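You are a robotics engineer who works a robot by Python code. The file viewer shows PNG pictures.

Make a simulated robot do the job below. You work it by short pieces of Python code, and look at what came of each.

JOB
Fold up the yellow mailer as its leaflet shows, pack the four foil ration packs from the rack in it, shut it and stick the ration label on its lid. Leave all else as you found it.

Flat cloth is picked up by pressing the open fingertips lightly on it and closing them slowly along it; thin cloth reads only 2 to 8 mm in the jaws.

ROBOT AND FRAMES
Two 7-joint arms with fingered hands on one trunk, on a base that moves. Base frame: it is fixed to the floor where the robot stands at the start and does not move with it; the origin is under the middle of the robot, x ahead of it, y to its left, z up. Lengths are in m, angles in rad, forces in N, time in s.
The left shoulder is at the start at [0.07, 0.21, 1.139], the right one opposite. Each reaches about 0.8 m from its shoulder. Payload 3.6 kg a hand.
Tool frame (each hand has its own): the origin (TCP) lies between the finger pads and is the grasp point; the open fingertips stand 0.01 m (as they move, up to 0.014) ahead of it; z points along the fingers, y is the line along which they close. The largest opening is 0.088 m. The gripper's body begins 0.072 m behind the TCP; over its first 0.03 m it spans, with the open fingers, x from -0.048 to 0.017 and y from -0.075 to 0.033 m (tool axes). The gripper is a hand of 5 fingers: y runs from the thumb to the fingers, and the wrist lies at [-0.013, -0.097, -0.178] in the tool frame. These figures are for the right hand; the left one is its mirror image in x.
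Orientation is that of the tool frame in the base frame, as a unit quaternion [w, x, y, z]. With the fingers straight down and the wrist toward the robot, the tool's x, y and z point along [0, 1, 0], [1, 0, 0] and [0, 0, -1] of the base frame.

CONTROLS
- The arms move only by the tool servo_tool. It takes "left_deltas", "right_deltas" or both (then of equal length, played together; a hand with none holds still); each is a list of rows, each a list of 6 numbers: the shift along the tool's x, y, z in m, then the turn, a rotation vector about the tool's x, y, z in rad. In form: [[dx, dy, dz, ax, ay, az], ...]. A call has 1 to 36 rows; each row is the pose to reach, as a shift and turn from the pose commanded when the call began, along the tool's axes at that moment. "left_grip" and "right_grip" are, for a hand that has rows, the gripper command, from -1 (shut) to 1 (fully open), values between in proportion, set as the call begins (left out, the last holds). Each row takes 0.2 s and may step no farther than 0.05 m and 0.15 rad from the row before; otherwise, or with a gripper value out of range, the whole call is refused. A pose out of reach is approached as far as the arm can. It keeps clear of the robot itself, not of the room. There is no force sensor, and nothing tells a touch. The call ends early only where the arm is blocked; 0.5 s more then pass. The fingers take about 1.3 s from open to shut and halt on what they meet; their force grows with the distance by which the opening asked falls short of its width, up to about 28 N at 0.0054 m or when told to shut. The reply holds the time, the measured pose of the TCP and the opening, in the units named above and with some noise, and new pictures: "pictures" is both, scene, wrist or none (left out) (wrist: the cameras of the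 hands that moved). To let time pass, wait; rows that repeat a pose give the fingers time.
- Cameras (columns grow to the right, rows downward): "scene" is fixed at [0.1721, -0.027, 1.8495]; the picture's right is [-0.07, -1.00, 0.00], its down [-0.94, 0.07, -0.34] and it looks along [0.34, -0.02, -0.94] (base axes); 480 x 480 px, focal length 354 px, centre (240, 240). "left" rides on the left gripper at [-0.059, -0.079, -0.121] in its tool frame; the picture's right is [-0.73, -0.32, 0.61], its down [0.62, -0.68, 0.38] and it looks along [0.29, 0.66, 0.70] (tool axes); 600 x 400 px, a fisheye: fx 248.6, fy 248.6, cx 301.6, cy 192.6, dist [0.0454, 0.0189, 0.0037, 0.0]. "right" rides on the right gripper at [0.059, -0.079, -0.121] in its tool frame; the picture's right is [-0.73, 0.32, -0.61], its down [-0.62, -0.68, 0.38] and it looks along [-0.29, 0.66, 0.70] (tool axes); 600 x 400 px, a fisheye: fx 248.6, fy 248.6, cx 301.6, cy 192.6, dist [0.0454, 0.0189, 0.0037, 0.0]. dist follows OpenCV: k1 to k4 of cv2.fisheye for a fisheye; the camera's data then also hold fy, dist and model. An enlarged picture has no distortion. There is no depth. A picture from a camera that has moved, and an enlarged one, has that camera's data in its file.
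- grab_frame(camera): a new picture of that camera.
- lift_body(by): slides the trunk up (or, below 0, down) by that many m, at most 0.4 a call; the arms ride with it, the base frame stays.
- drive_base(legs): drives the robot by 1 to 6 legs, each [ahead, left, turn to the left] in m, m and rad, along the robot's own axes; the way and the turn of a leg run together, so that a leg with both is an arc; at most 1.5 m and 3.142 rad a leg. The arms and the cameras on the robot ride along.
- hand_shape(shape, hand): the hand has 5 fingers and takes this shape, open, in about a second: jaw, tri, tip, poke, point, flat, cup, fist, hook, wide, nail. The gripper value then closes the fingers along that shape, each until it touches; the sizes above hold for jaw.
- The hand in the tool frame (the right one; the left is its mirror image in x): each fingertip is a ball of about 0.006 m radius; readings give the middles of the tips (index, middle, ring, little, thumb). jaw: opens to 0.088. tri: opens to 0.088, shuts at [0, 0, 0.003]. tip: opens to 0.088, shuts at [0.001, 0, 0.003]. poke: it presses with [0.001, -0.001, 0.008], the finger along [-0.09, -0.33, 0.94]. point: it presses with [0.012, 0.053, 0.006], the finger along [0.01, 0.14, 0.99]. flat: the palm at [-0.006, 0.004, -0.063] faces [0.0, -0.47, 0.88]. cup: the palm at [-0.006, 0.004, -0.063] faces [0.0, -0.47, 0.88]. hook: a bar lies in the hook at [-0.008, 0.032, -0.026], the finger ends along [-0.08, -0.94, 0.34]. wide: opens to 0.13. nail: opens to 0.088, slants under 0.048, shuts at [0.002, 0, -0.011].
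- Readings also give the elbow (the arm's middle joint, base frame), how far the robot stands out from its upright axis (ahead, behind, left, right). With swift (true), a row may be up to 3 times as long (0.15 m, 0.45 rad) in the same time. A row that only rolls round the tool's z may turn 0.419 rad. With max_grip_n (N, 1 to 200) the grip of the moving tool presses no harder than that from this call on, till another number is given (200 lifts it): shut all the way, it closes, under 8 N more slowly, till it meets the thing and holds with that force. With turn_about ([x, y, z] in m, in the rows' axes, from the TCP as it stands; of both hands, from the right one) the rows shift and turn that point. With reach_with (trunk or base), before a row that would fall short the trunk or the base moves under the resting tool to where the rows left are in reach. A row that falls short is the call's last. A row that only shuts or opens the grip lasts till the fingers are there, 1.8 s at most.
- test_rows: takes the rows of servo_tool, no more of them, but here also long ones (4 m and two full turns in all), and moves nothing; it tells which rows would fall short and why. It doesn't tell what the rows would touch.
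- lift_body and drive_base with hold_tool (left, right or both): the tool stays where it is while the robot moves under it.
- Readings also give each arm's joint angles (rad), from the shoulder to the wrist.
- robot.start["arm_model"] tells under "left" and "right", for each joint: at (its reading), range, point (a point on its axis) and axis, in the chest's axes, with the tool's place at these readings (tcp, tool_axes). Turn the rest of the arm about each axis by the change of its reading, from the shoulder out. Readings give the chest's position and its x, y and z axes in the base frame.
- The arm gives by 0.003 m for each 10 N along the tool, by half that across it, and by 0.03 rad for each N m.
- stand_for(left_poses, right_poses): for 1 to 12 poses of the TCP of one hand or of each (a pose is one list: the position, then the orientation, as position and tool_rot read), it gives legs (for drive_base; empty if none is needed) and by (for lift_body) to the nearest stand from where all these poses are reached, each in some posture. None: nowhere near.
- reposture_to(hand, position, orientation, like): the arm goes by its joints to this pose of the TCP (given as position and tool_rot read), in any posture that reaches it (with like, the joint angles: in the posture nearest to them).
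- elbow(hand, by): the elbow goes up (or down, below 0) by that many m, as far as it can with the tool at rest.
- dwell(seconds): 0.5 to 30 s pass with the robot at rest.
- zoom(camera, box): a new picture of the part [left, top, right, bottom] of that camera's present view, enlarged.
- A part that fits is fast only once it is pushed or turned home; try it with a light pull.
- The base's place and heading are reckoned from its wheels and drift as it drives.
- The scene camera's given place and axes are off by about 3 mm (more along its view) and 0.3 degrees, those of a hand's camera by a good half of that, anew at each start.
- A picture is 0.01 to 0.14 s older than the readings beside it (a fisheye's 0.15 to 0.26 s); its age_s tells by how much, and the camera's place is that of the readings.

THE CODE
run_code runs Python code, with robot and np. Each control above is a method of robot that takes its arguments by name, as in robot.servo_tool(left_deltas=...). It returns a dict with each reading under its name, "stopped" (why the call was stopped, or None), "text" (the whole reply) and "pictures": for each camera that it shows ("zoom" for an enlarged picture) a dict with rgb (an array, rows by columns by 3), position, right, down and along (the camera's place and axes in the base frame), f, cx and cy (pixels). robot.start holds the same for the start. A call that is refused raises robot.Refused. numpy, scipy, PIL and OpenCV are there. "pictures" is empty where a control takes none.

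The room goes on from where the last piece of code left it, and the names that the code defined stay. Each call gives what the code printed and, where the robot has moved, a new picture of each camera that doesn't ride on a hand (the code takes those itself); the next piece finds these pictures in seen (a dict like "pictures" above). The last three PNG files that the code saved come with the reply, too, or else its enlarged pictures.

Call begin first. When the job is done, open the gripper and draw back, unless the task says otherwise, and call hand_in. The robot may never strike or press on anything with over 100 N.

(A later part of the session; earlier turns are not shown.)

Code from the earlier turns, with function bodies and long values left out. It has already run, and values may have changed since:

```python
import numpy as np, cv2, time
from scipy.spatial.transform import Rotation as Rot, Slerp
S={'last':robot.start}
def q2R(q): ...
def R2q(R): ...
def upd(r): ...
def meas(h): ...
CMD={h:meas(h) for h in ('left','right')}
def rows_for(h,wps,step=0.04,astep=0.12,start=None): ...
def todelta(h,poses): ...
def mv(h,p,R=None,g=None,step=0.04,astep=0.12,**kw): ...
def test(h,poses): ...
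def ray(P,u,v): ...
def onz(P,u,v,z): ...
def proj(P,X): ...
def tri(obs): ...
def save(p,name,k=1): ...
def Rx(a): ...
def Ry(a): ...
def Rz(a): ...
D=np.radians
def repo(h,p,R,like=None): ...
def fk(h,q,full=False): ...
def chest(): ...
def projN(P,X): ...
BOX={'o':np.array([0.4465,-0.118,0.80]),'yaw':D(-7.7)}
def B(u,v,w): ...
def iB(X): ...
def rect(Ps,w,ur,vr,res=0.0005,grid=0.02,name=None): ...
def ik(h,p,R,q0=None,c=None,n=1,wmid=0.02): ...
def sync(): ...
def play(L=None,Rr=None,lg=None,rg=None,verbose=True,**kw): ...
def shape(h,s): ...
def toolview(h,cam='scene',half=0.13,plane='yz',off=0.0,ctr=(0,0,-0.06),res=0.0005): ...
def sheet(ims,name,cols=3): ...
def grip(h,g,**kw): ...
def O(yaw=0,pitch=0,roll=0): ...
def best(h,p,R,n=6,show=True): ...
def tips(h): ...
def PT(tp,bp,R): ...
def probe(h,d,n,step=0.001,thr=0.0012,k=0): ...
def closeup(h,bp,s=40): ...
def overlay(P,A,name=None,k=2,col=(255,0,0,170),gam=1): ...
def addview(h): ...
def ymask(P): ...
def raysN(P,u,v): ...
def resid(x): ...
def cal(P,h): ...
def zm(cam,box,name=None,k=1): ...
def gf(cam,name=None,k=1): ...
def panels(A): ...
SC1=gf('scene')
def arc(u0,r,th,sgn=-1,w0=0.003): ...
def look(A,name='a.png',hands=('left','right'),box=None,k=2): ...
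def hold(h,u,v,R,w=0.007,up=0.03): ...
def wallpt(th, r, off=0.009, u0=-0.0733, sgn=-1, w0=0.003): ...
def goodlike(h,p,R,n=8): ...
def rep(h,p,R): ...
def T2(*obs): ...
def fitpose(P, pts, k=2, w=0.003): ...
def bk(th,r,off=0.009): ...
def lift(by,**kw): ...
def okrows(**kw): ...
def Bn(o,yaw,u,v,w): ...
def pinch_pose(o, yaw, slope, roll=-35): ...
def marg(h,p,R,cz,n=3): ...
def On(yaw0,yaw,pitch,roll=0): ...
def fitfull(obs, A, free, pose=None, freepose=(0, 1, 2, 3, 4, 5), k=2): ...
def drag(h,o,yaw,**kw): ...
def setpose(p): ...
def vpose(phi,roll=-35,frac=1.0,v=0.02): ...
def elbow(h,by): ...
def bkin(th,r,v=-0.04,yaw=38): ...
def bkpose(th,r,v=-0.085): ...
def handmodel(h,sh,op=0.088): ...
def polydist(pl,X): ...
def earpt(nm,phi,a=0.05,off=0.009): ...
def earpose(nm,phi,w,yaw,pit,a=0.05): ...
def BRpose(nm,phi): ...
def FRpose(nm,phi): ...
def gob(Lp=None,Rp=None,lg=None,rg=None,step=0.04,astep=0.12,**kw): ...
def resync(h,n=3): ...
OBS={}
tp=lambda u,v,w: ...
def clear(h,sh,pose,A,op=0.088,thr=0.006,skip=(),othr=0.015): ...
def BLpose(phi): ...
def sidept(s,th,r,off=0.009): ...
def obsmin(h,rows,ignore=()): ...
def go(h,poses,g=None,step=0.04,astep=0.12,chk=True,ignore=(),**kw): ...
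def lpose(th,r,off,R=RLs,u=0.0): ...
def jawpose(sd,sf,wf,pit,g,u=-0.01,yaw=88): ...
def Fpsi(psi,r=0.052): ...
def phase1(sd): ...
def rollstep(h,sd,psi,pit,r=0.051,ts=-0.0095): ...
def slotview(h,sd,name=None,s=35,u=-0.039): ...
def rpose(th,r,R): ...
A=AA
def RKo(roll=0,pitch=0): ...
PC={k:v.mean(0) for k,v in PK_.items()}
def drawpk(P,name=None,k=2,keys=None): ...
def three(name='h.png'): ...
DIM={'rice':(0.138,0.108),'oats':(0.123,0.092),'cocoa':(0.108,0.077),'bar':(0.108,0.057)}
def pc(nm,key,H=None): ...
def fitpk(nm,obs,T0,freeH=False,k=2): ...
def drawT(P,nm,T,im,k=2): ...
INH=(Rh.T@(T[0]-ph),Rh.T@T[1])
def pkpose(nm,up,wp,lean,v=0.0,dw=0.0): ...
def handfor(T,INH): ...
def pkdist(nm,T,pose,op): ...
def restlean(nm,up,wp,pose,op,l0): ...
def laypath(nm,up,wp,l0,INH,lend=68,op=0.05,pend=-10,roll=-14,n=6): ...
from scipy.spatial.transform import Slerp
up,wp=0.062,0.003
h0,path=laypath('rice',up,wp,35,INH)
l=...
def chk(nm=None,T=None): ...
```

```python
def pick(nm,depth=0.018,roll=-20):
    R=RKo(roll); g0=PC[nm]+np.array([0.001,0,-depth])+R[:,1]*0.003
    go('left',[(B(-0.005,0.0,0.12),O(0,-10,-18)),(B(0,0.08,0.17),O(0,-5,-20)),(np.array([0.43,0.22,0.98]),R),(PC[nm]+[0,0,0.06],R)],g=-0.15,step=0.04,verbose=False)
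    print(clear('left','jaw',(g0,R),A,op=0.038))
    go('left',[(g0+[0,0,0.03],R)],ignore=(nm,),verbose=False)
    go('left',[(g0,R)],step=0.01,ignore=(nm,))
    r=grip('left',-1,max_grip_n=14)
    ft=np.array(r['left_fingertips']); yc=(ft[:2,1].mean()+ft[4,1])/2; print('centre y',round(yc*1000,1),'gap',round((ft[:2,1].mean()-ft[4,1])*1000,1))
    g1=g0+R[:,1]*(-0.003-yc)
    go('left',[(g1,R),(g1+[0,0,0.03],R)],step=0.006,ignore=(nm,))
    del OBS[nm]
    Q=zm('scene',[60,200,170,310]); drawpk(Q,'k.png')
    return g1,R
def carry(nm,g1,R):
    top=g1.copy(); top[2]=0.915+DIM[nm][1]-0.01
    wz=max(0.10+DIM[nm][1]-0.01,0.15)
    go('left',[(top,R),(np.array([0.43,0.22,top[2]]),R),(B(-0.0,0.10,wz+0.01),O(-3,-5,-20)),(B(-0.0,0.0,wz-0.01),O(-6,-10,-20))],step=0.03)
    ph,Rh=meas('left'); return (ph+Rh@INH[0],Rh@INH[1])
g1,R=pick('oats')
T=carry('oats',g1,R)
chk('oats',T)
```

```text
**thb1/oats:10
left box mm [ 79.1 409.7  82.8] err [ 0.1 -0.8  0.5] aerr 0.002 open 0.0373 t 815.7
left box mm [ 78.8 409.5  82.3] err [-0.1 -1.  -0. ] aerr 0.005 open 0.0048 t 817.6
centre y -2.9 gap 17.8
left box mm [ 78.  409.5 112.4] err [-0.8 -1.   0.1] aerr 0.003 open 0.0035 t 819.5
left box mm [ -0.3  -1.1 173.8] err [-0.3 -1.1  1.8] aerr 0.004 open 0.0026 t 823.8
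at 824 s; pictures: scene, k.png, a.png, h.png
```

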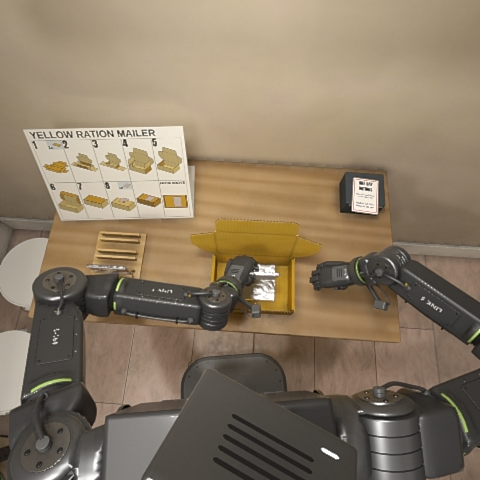

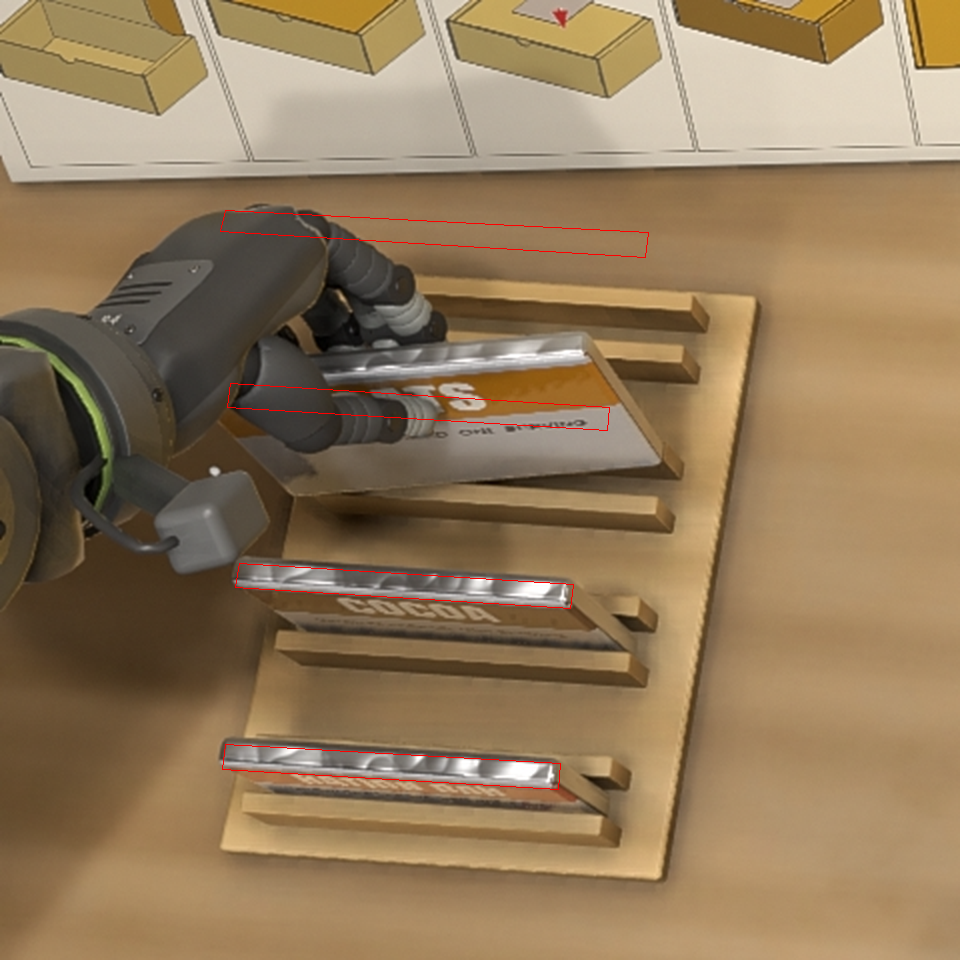

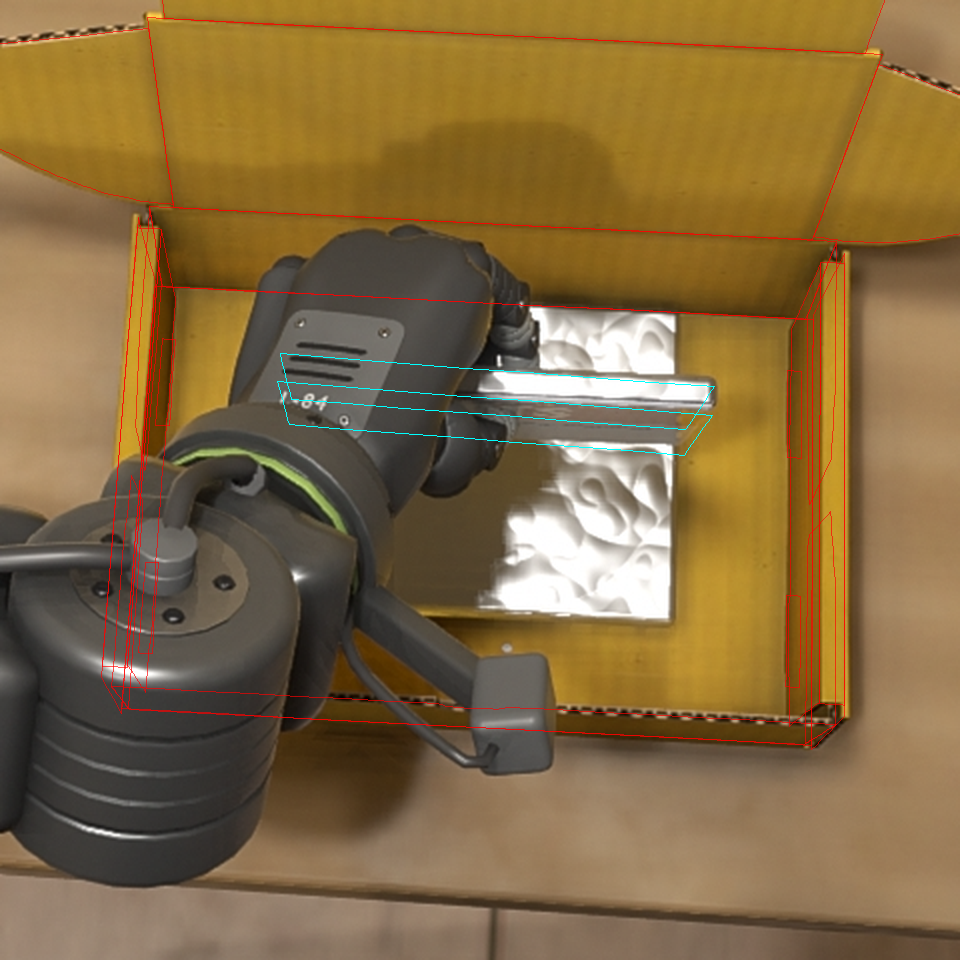

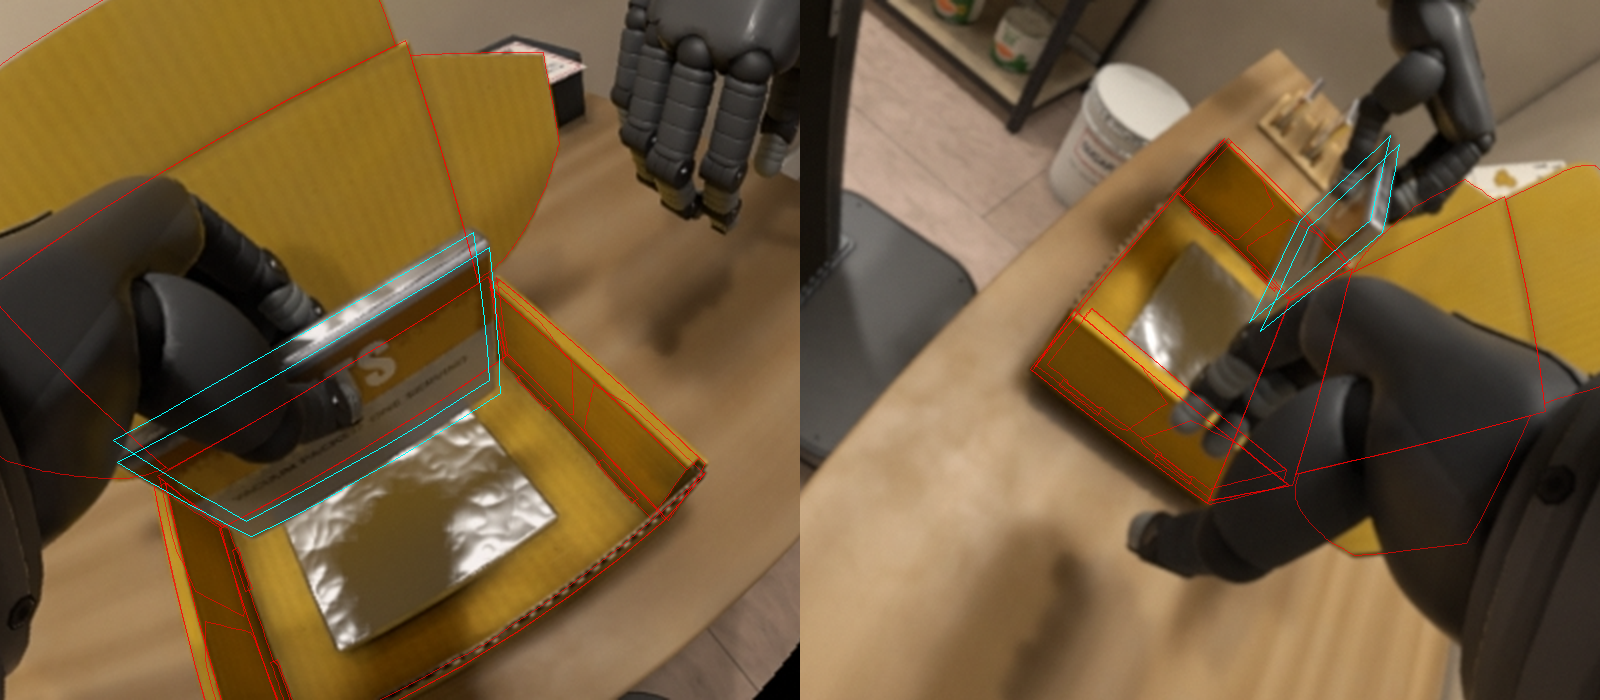

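```python
def lay(nm,wp,up=0.063,l0=40,op=0.045,lend=66,INH=INH):
    h0,path=laypath(nm,up+0.004,wp,l0,INH,lend=lend,op=op)
    h0=handfor(pkpose(nm,up,wp,l0,dw=-0.0005),INH)
    print('h0',clear('left','jaw',h0,A,op=0.008),'| open',clear('left','jaw',h0,A,op=0.02))
    l=l0-5
    for ps in path[1:]:
        l,b=restlean(nm,up+0.004,wp,ps,op,l-8); print(np.round(iB(ps[0])*1000),l,round(b*1000),clear('left','jaw',ps,A,op=op))
    return h0,path
def dolay(nm,wp,h0,path,up=0.063,l0=40,op=0.045,INH=INH):
    go('left',[handfor(pkpose(nm,up-0.02,wp,28,dw=0.05),INH),handfor(pkpose(nm,up-0.003,wp,l0,dw=0.012),INH)],step=0.02,verbose=False)
    go('left',[h0],step=0.004)
    grip('left',-0.6,verbose=False)
    go('left',path[1:3],g=op/0.044-1,step=0.005,verbose=False)
    go('left',path[3:],step=0.006,astep=0.04,verbose=False)
    p,R=path[-1]; go('left',[(p+Rz(BOX['yaw'])@[-0.014,0,0],R)],step=0.004)
h0,path=lay('oats',0.011)
dolay('oats',0.011,h0,path)
chk()
```

```text
h0 wrist0/F:4  | open wrist0/F:4 
[25. -1. 75.] 46.5 30  
[22. -1. 69.] 50.0 26  
[18. -0. 63.] 53.0 19  
[15.  0. 55.] 56.5 11  
[11.  0. 47.] 60.0 3  
left box mm [20.7 -3.7 70.1] err [-0.3 -2.3 -0. ] aerr 0.003 open 0.0028 t 827.8
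left box mm [-4.2 -1.  48.6] err [-1.7 -1.5  1.3] aerr 0.002 open 0.0445 t 834.4
at 834 s; pictures: scene, a.png, h.png
```

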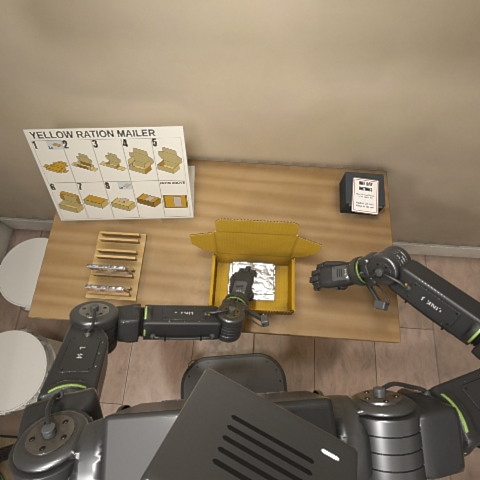

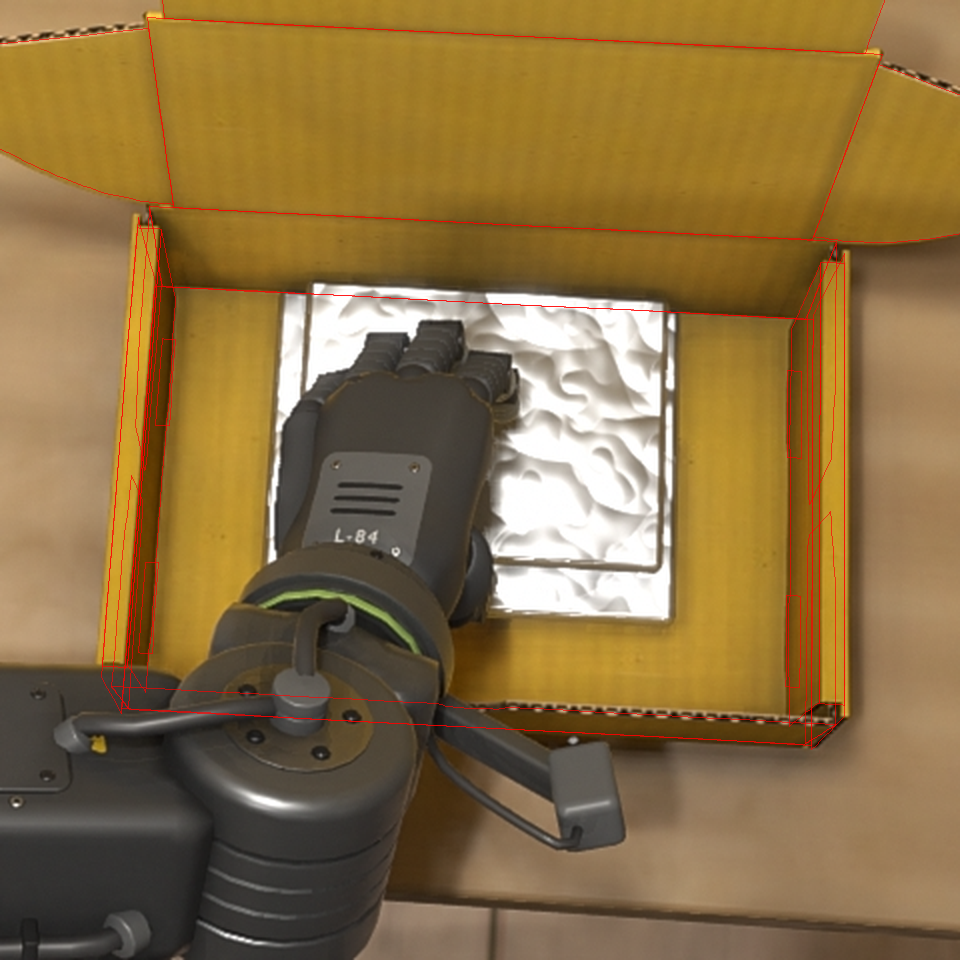

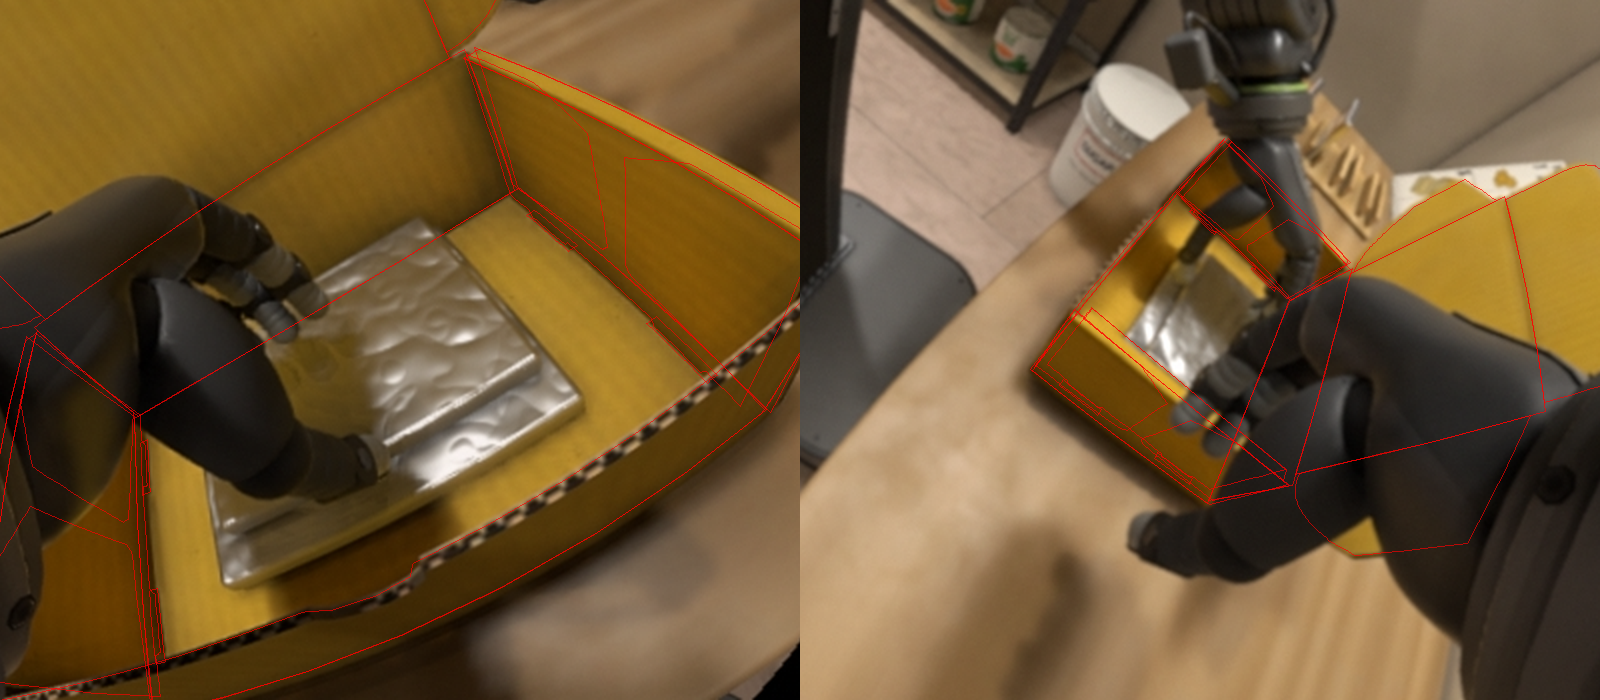

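```python
g1,R=pick('cocoa')
T=carry('cocoa',g1,R)
chk('cocoa',T)
h0,path=lay('cocoa',0.019,l0=37,op=0.04)
```

```text
**thb1/cocoa:10
left box mm [ 23.2 409.2  65.6] err [-0.7 -1.5 -0.8] aerr 0.006 open 0.0378 t 841.2
left box mm [ 23.1 409.3  66. ] err [-0.8 -1.4 -0.4] aerr 0.007 open 0.002 t 843.6
centre y -5.2 gap 17.8
left box mm [ 26.3 410.6  95.7] err [ 0.2 -0.1 -0.7] aerr 0.008 open 0.0026 t 845.6
left box mm [  0.5   0.3 157.4] err [0.5 0.3 0.4] aerr 0.008 open 0.0024 t 850.7
h0   | open  
[36. -1. 73.] 44.5 26  
[33. -1. 68.] 48.0 21  
[30. -0. 62.] 52.0 16  
[26.  0. 56.] 56.0 9  
[23.  0. 49.] 59.5 1
at 851 s; pictures: scene, k.png, a.png, h.png
```

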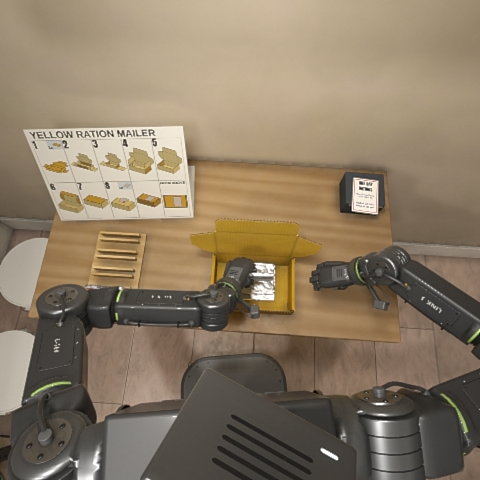

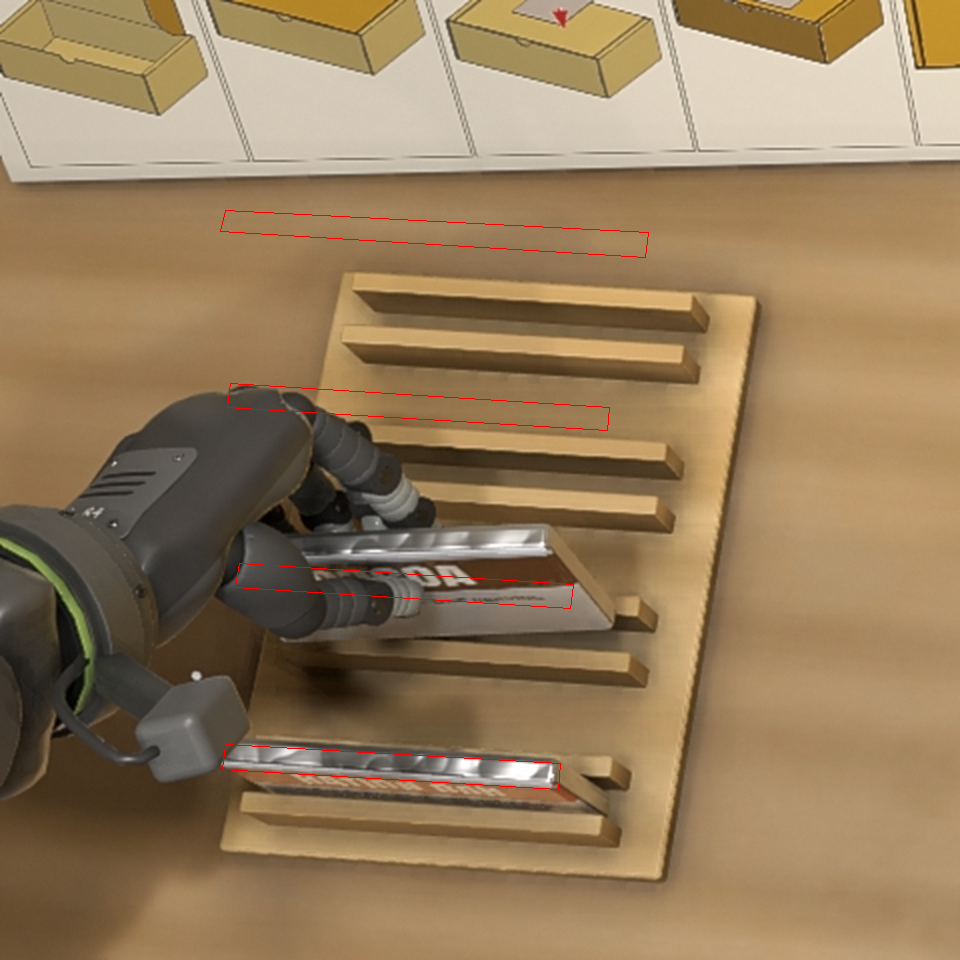

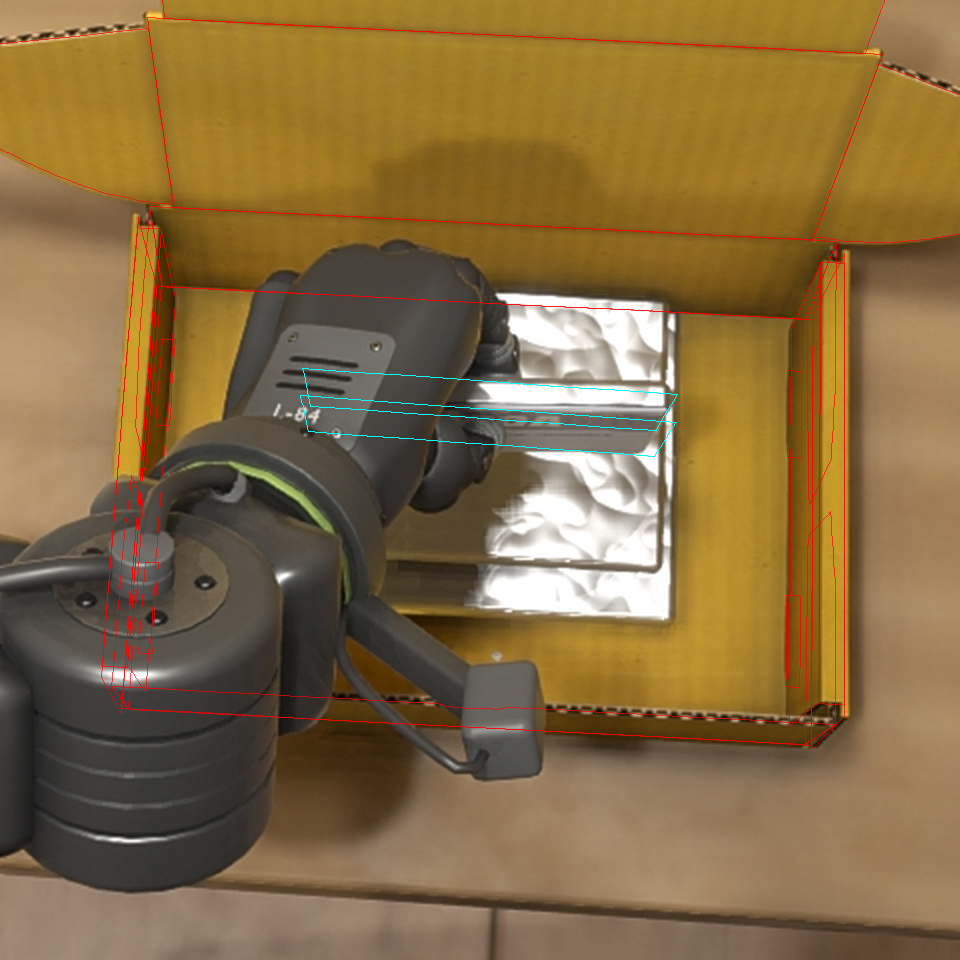

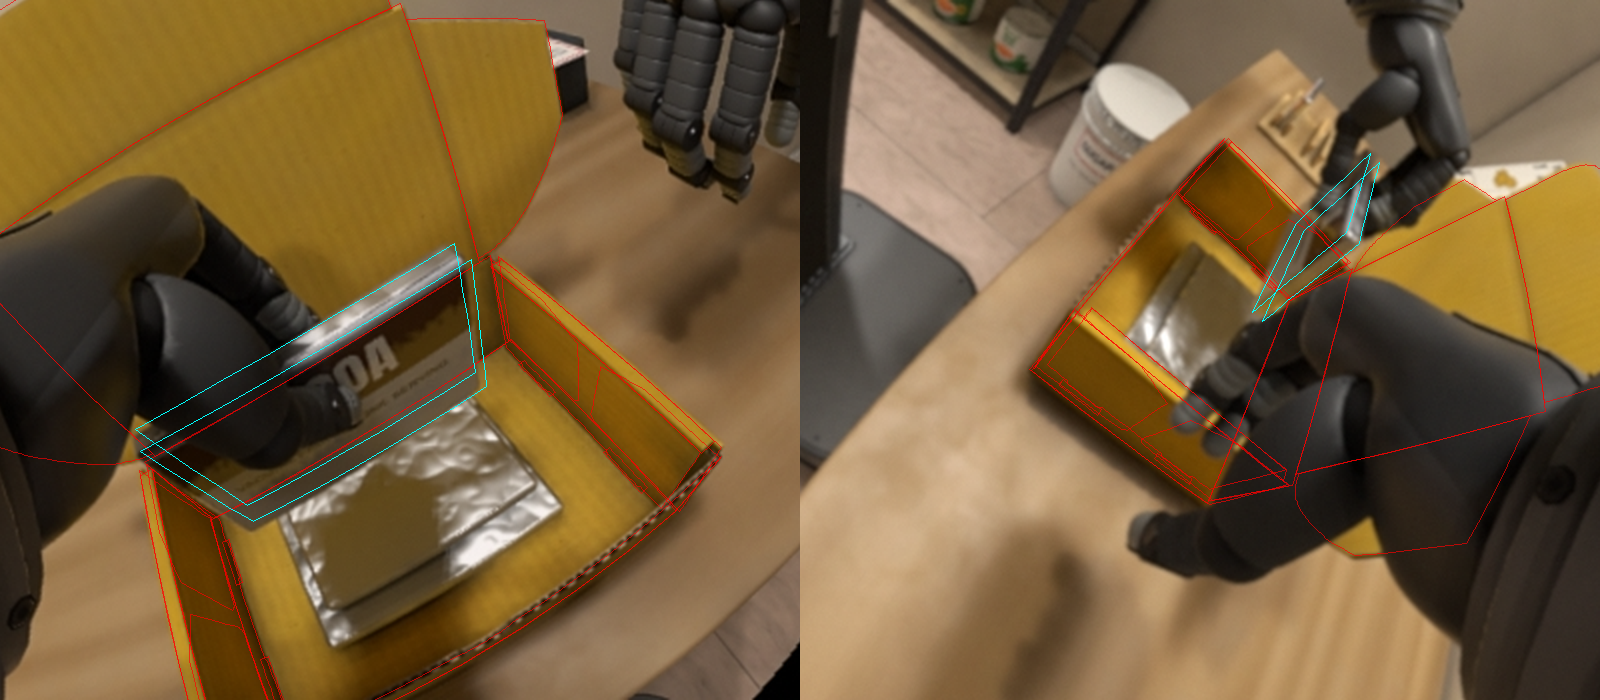

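```python
h0,path=lay('cocoa',0.0205,l0=37,op=0.04)
dolay('cocoa',0.0205,h0,path,l0=37,op=0.04)
chk()
print(clear('left','jaw',(PC['bar']+[0.004,0,-0.014],RKo(-20)),A,op=0.038))
```

```text
h0   | open  
[36. -1. 75.] 44.5 26  
[33. -1. 70.] 48.0 21  
[30. -0. 64.] 52.0 16  
[26.  0. 57.] 56.0 9  
[23.  0. 50.] 59.5 1  
left box mm [31.8 -2.6 70.6] err [-1.3 -1.2  0.8] aerr 0.002 open 0.0013 t 854.1
left box mm [ 8.2 -0.8 50.3] err [-0.6 -1.3  0.1] aerr 0.005 open 0.0395 t 860.4
 **thb2/bar:10 **ring2/rails:10
at 860 s; pictures: scene, a.png, h.png
```

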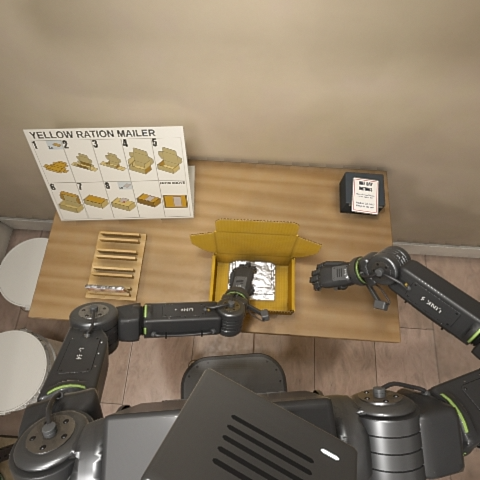

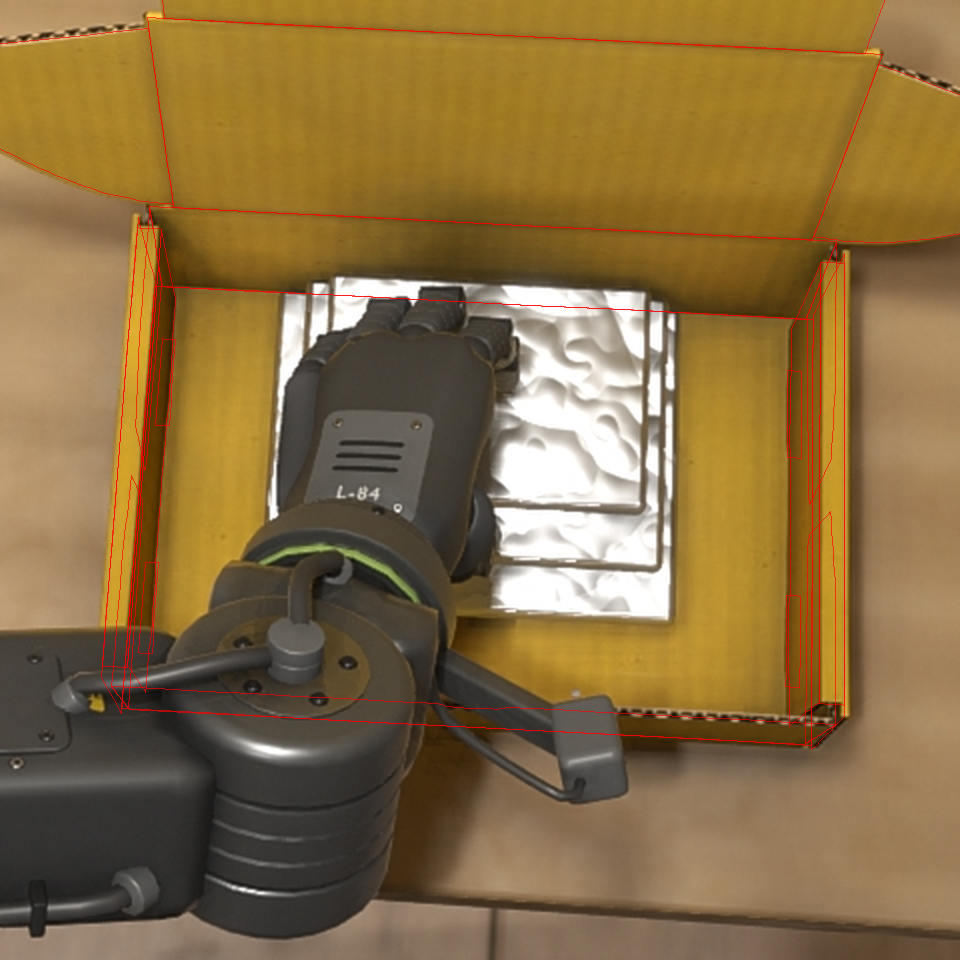

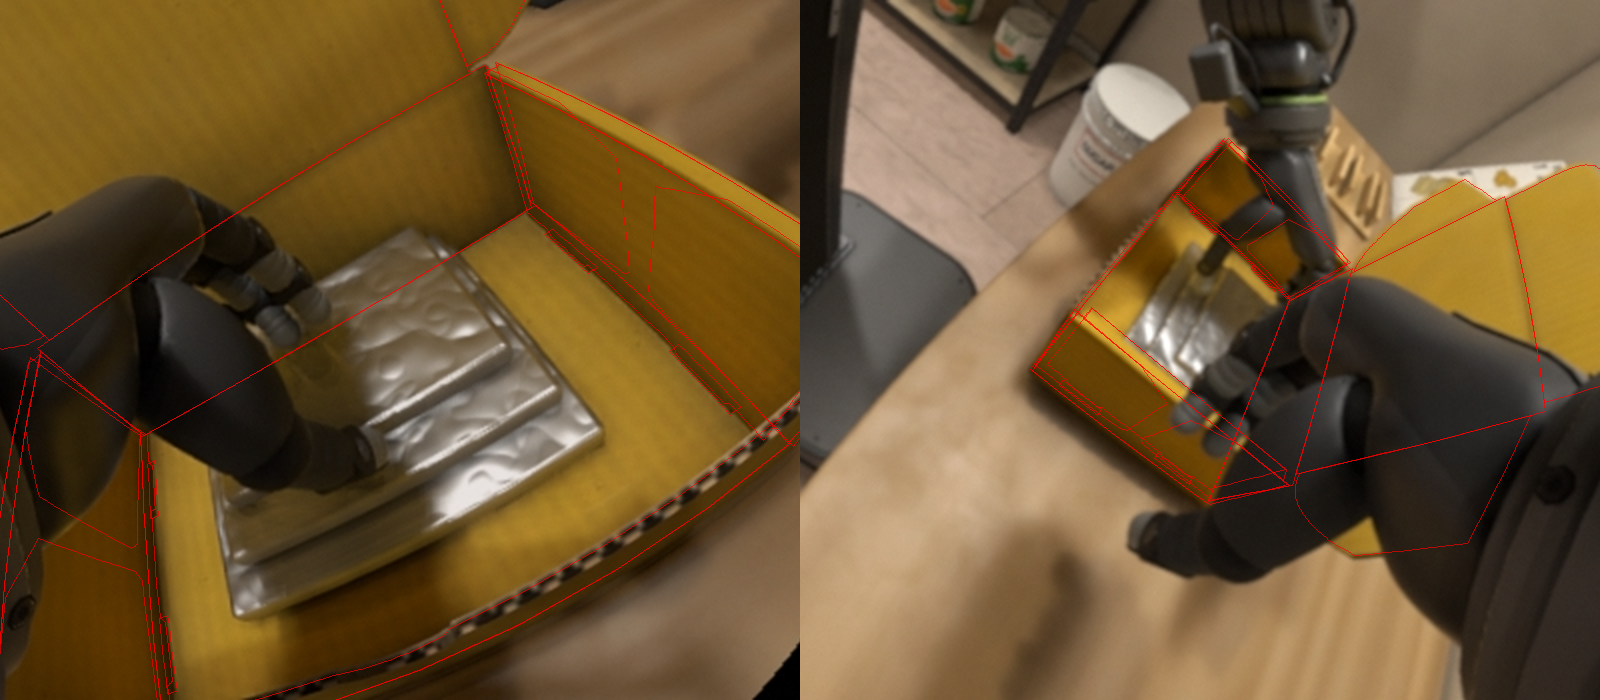

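```python
g1,R=pick('bar',depth=0.016)
T=carry('bar',g1,R)
INB=(INH[0]+INH[1]@np.array([0,0,-0.002]),INH[1]); ph,Rh=meas('left'); T=(ph+Rh@INB[0],Rh@INB[1])
chk('bar',T)
h0,path=lay('bar',0.028,up=0.058,l0=38,op=0.03,lend=58,INH=INB)
```

```text
**thb2/bar:10 **ring2/rails:8
left box mm [-31.6 410.1  48.4] err [-0.8 -1.8 -0.8] aerr 0.005 open 0.0365 t 866.8
left box mm [-32.1 410.3  48.1] err [-1.2 -1.6 -1.1] aerr 0.007 open 0.0021 t 868.8
centre y -2.4 gap 17.3
left box mm [-32.5 411.2  79.1] err [-1.1 -0.7 -0.1] aerr 0.005 open 0.0017 t 870.7
left box mm [ -1.3  -3.3 140.6] err [-1.3 -3.3  0.6] aerr 0.008 open 0.001 t 875.5
h0 wrist0/F:1  | open wrist0/F:1 
[43. -1. 68.] 44.0 19 ring1/Lid:4 ring2/Lid:4 ring1/Bk:5 ring2/Bk:5 
[41. -0. 65.] 46.0 16 ring1/Lid:5 ring2/Lid:5 ring1/Bk:5 ring2/Bk:5 
[39. -0. 62.] 49.0 12 ring1/Bk:6 ring2/Bk:6 
[36.  0. 59.] 51.5 8  
[34.  0. 56.] 54.5 3
at 876 s; pictures: scene, k.png, a.png, h.png
```

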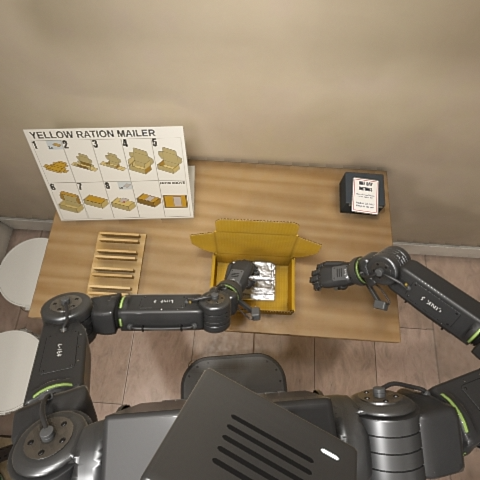

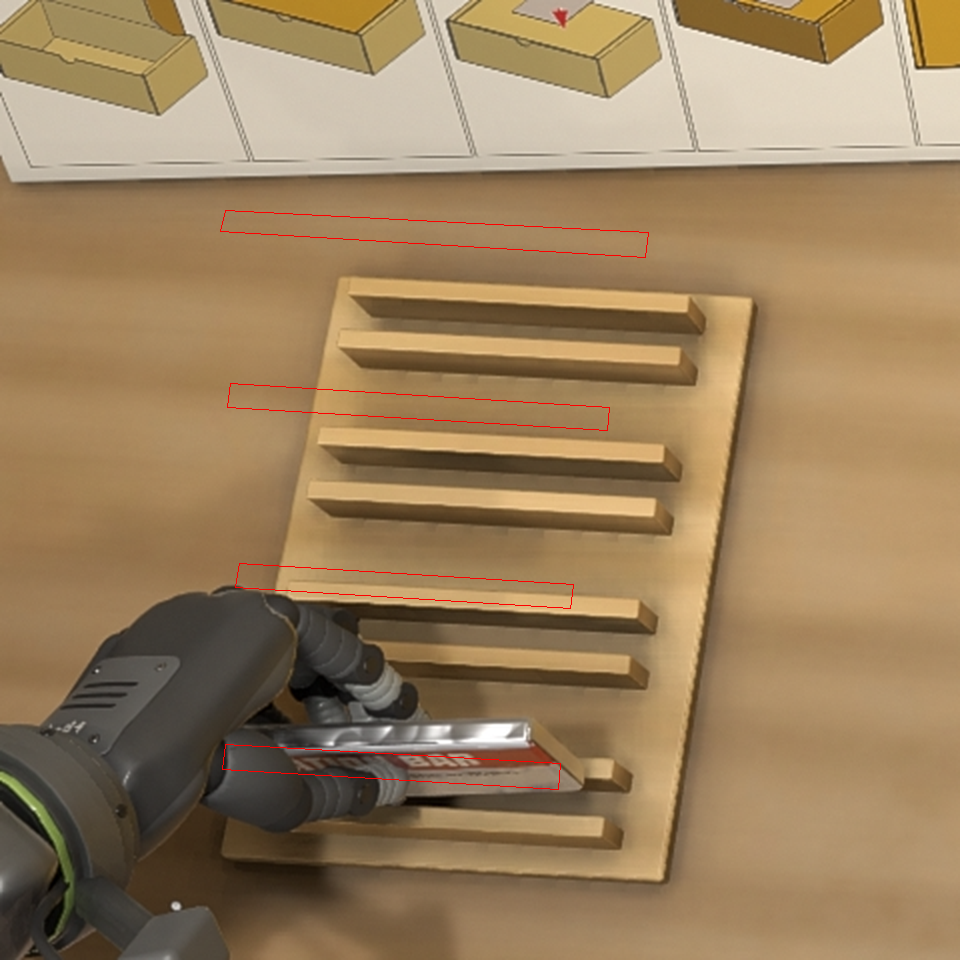

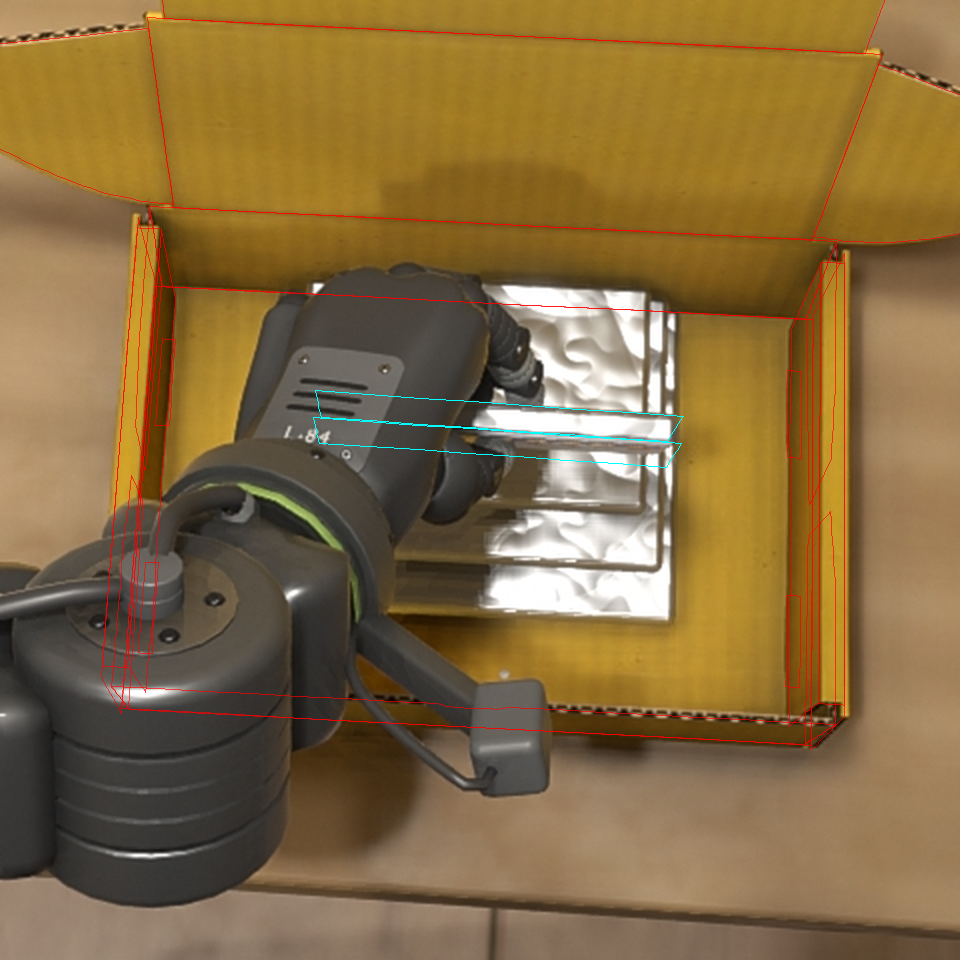

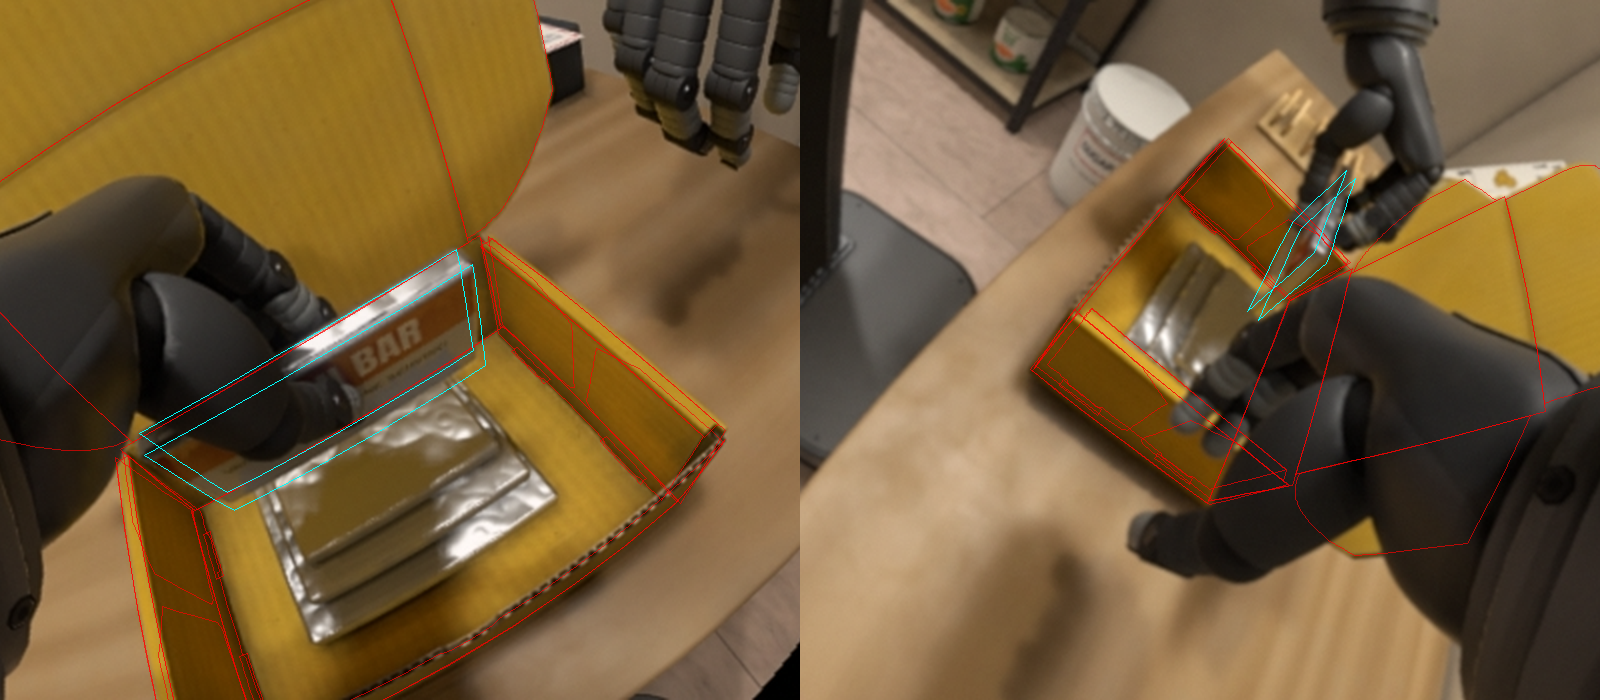

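```python
h0,path=lay('bar',0.0265,up=0.054,l0=32,op=0.03,lend=56,INH=INB)
dolay('bar',0.0265,h0,path,up=0.054,l0=32,op=0.03,INH=INB)
p,R=CMD['left']; q=iB(p)
go('left',[(B(q[0]-0.012,q[1],q[2]),R),(B(q[0]-0.012,q[1],0.12),R),(B(-0.02,0.1,0.16),O(-40,-5,-10)),(B(-0.02,0.18,0.16),O(-85))],step=0.03)
chk()
```

```text
h0   | open  
[42. -1. 68.] 39.5 19 ring1/Lid:4 ring2/Lid:4 ring1/Bk:5 ring2/Bk:5 mid1/Lid:6 mid2/Lid:6 
[39. -0. 65.] 42.5 16 ring1/Bk:6 ring2/Bk:6 ring1/Lid:6 ring2/Lid:6 
[37. -0. 63.] 46.0 13  
[34.  0. 60.] 49.0 9  
[31.  0. 56.] 52.5 4  
left box mm [36.3 -3.8 66.1] err [-1.8 -2.5  3.2] aerr 0.003 open 0.0022 t 879.0
left box mm [17.7 -0.3 58.4] err [ 0.9 -0.8  2.5] aerr 0.006 open 0.0306 t 884.8
left box mm [-21.6 179.  159.9] err [-1.6 -1.  -0.1] aerr 0.009 open 0.0287 t 888.9
at 889 s; pictures: scene, a.png, h.png
```

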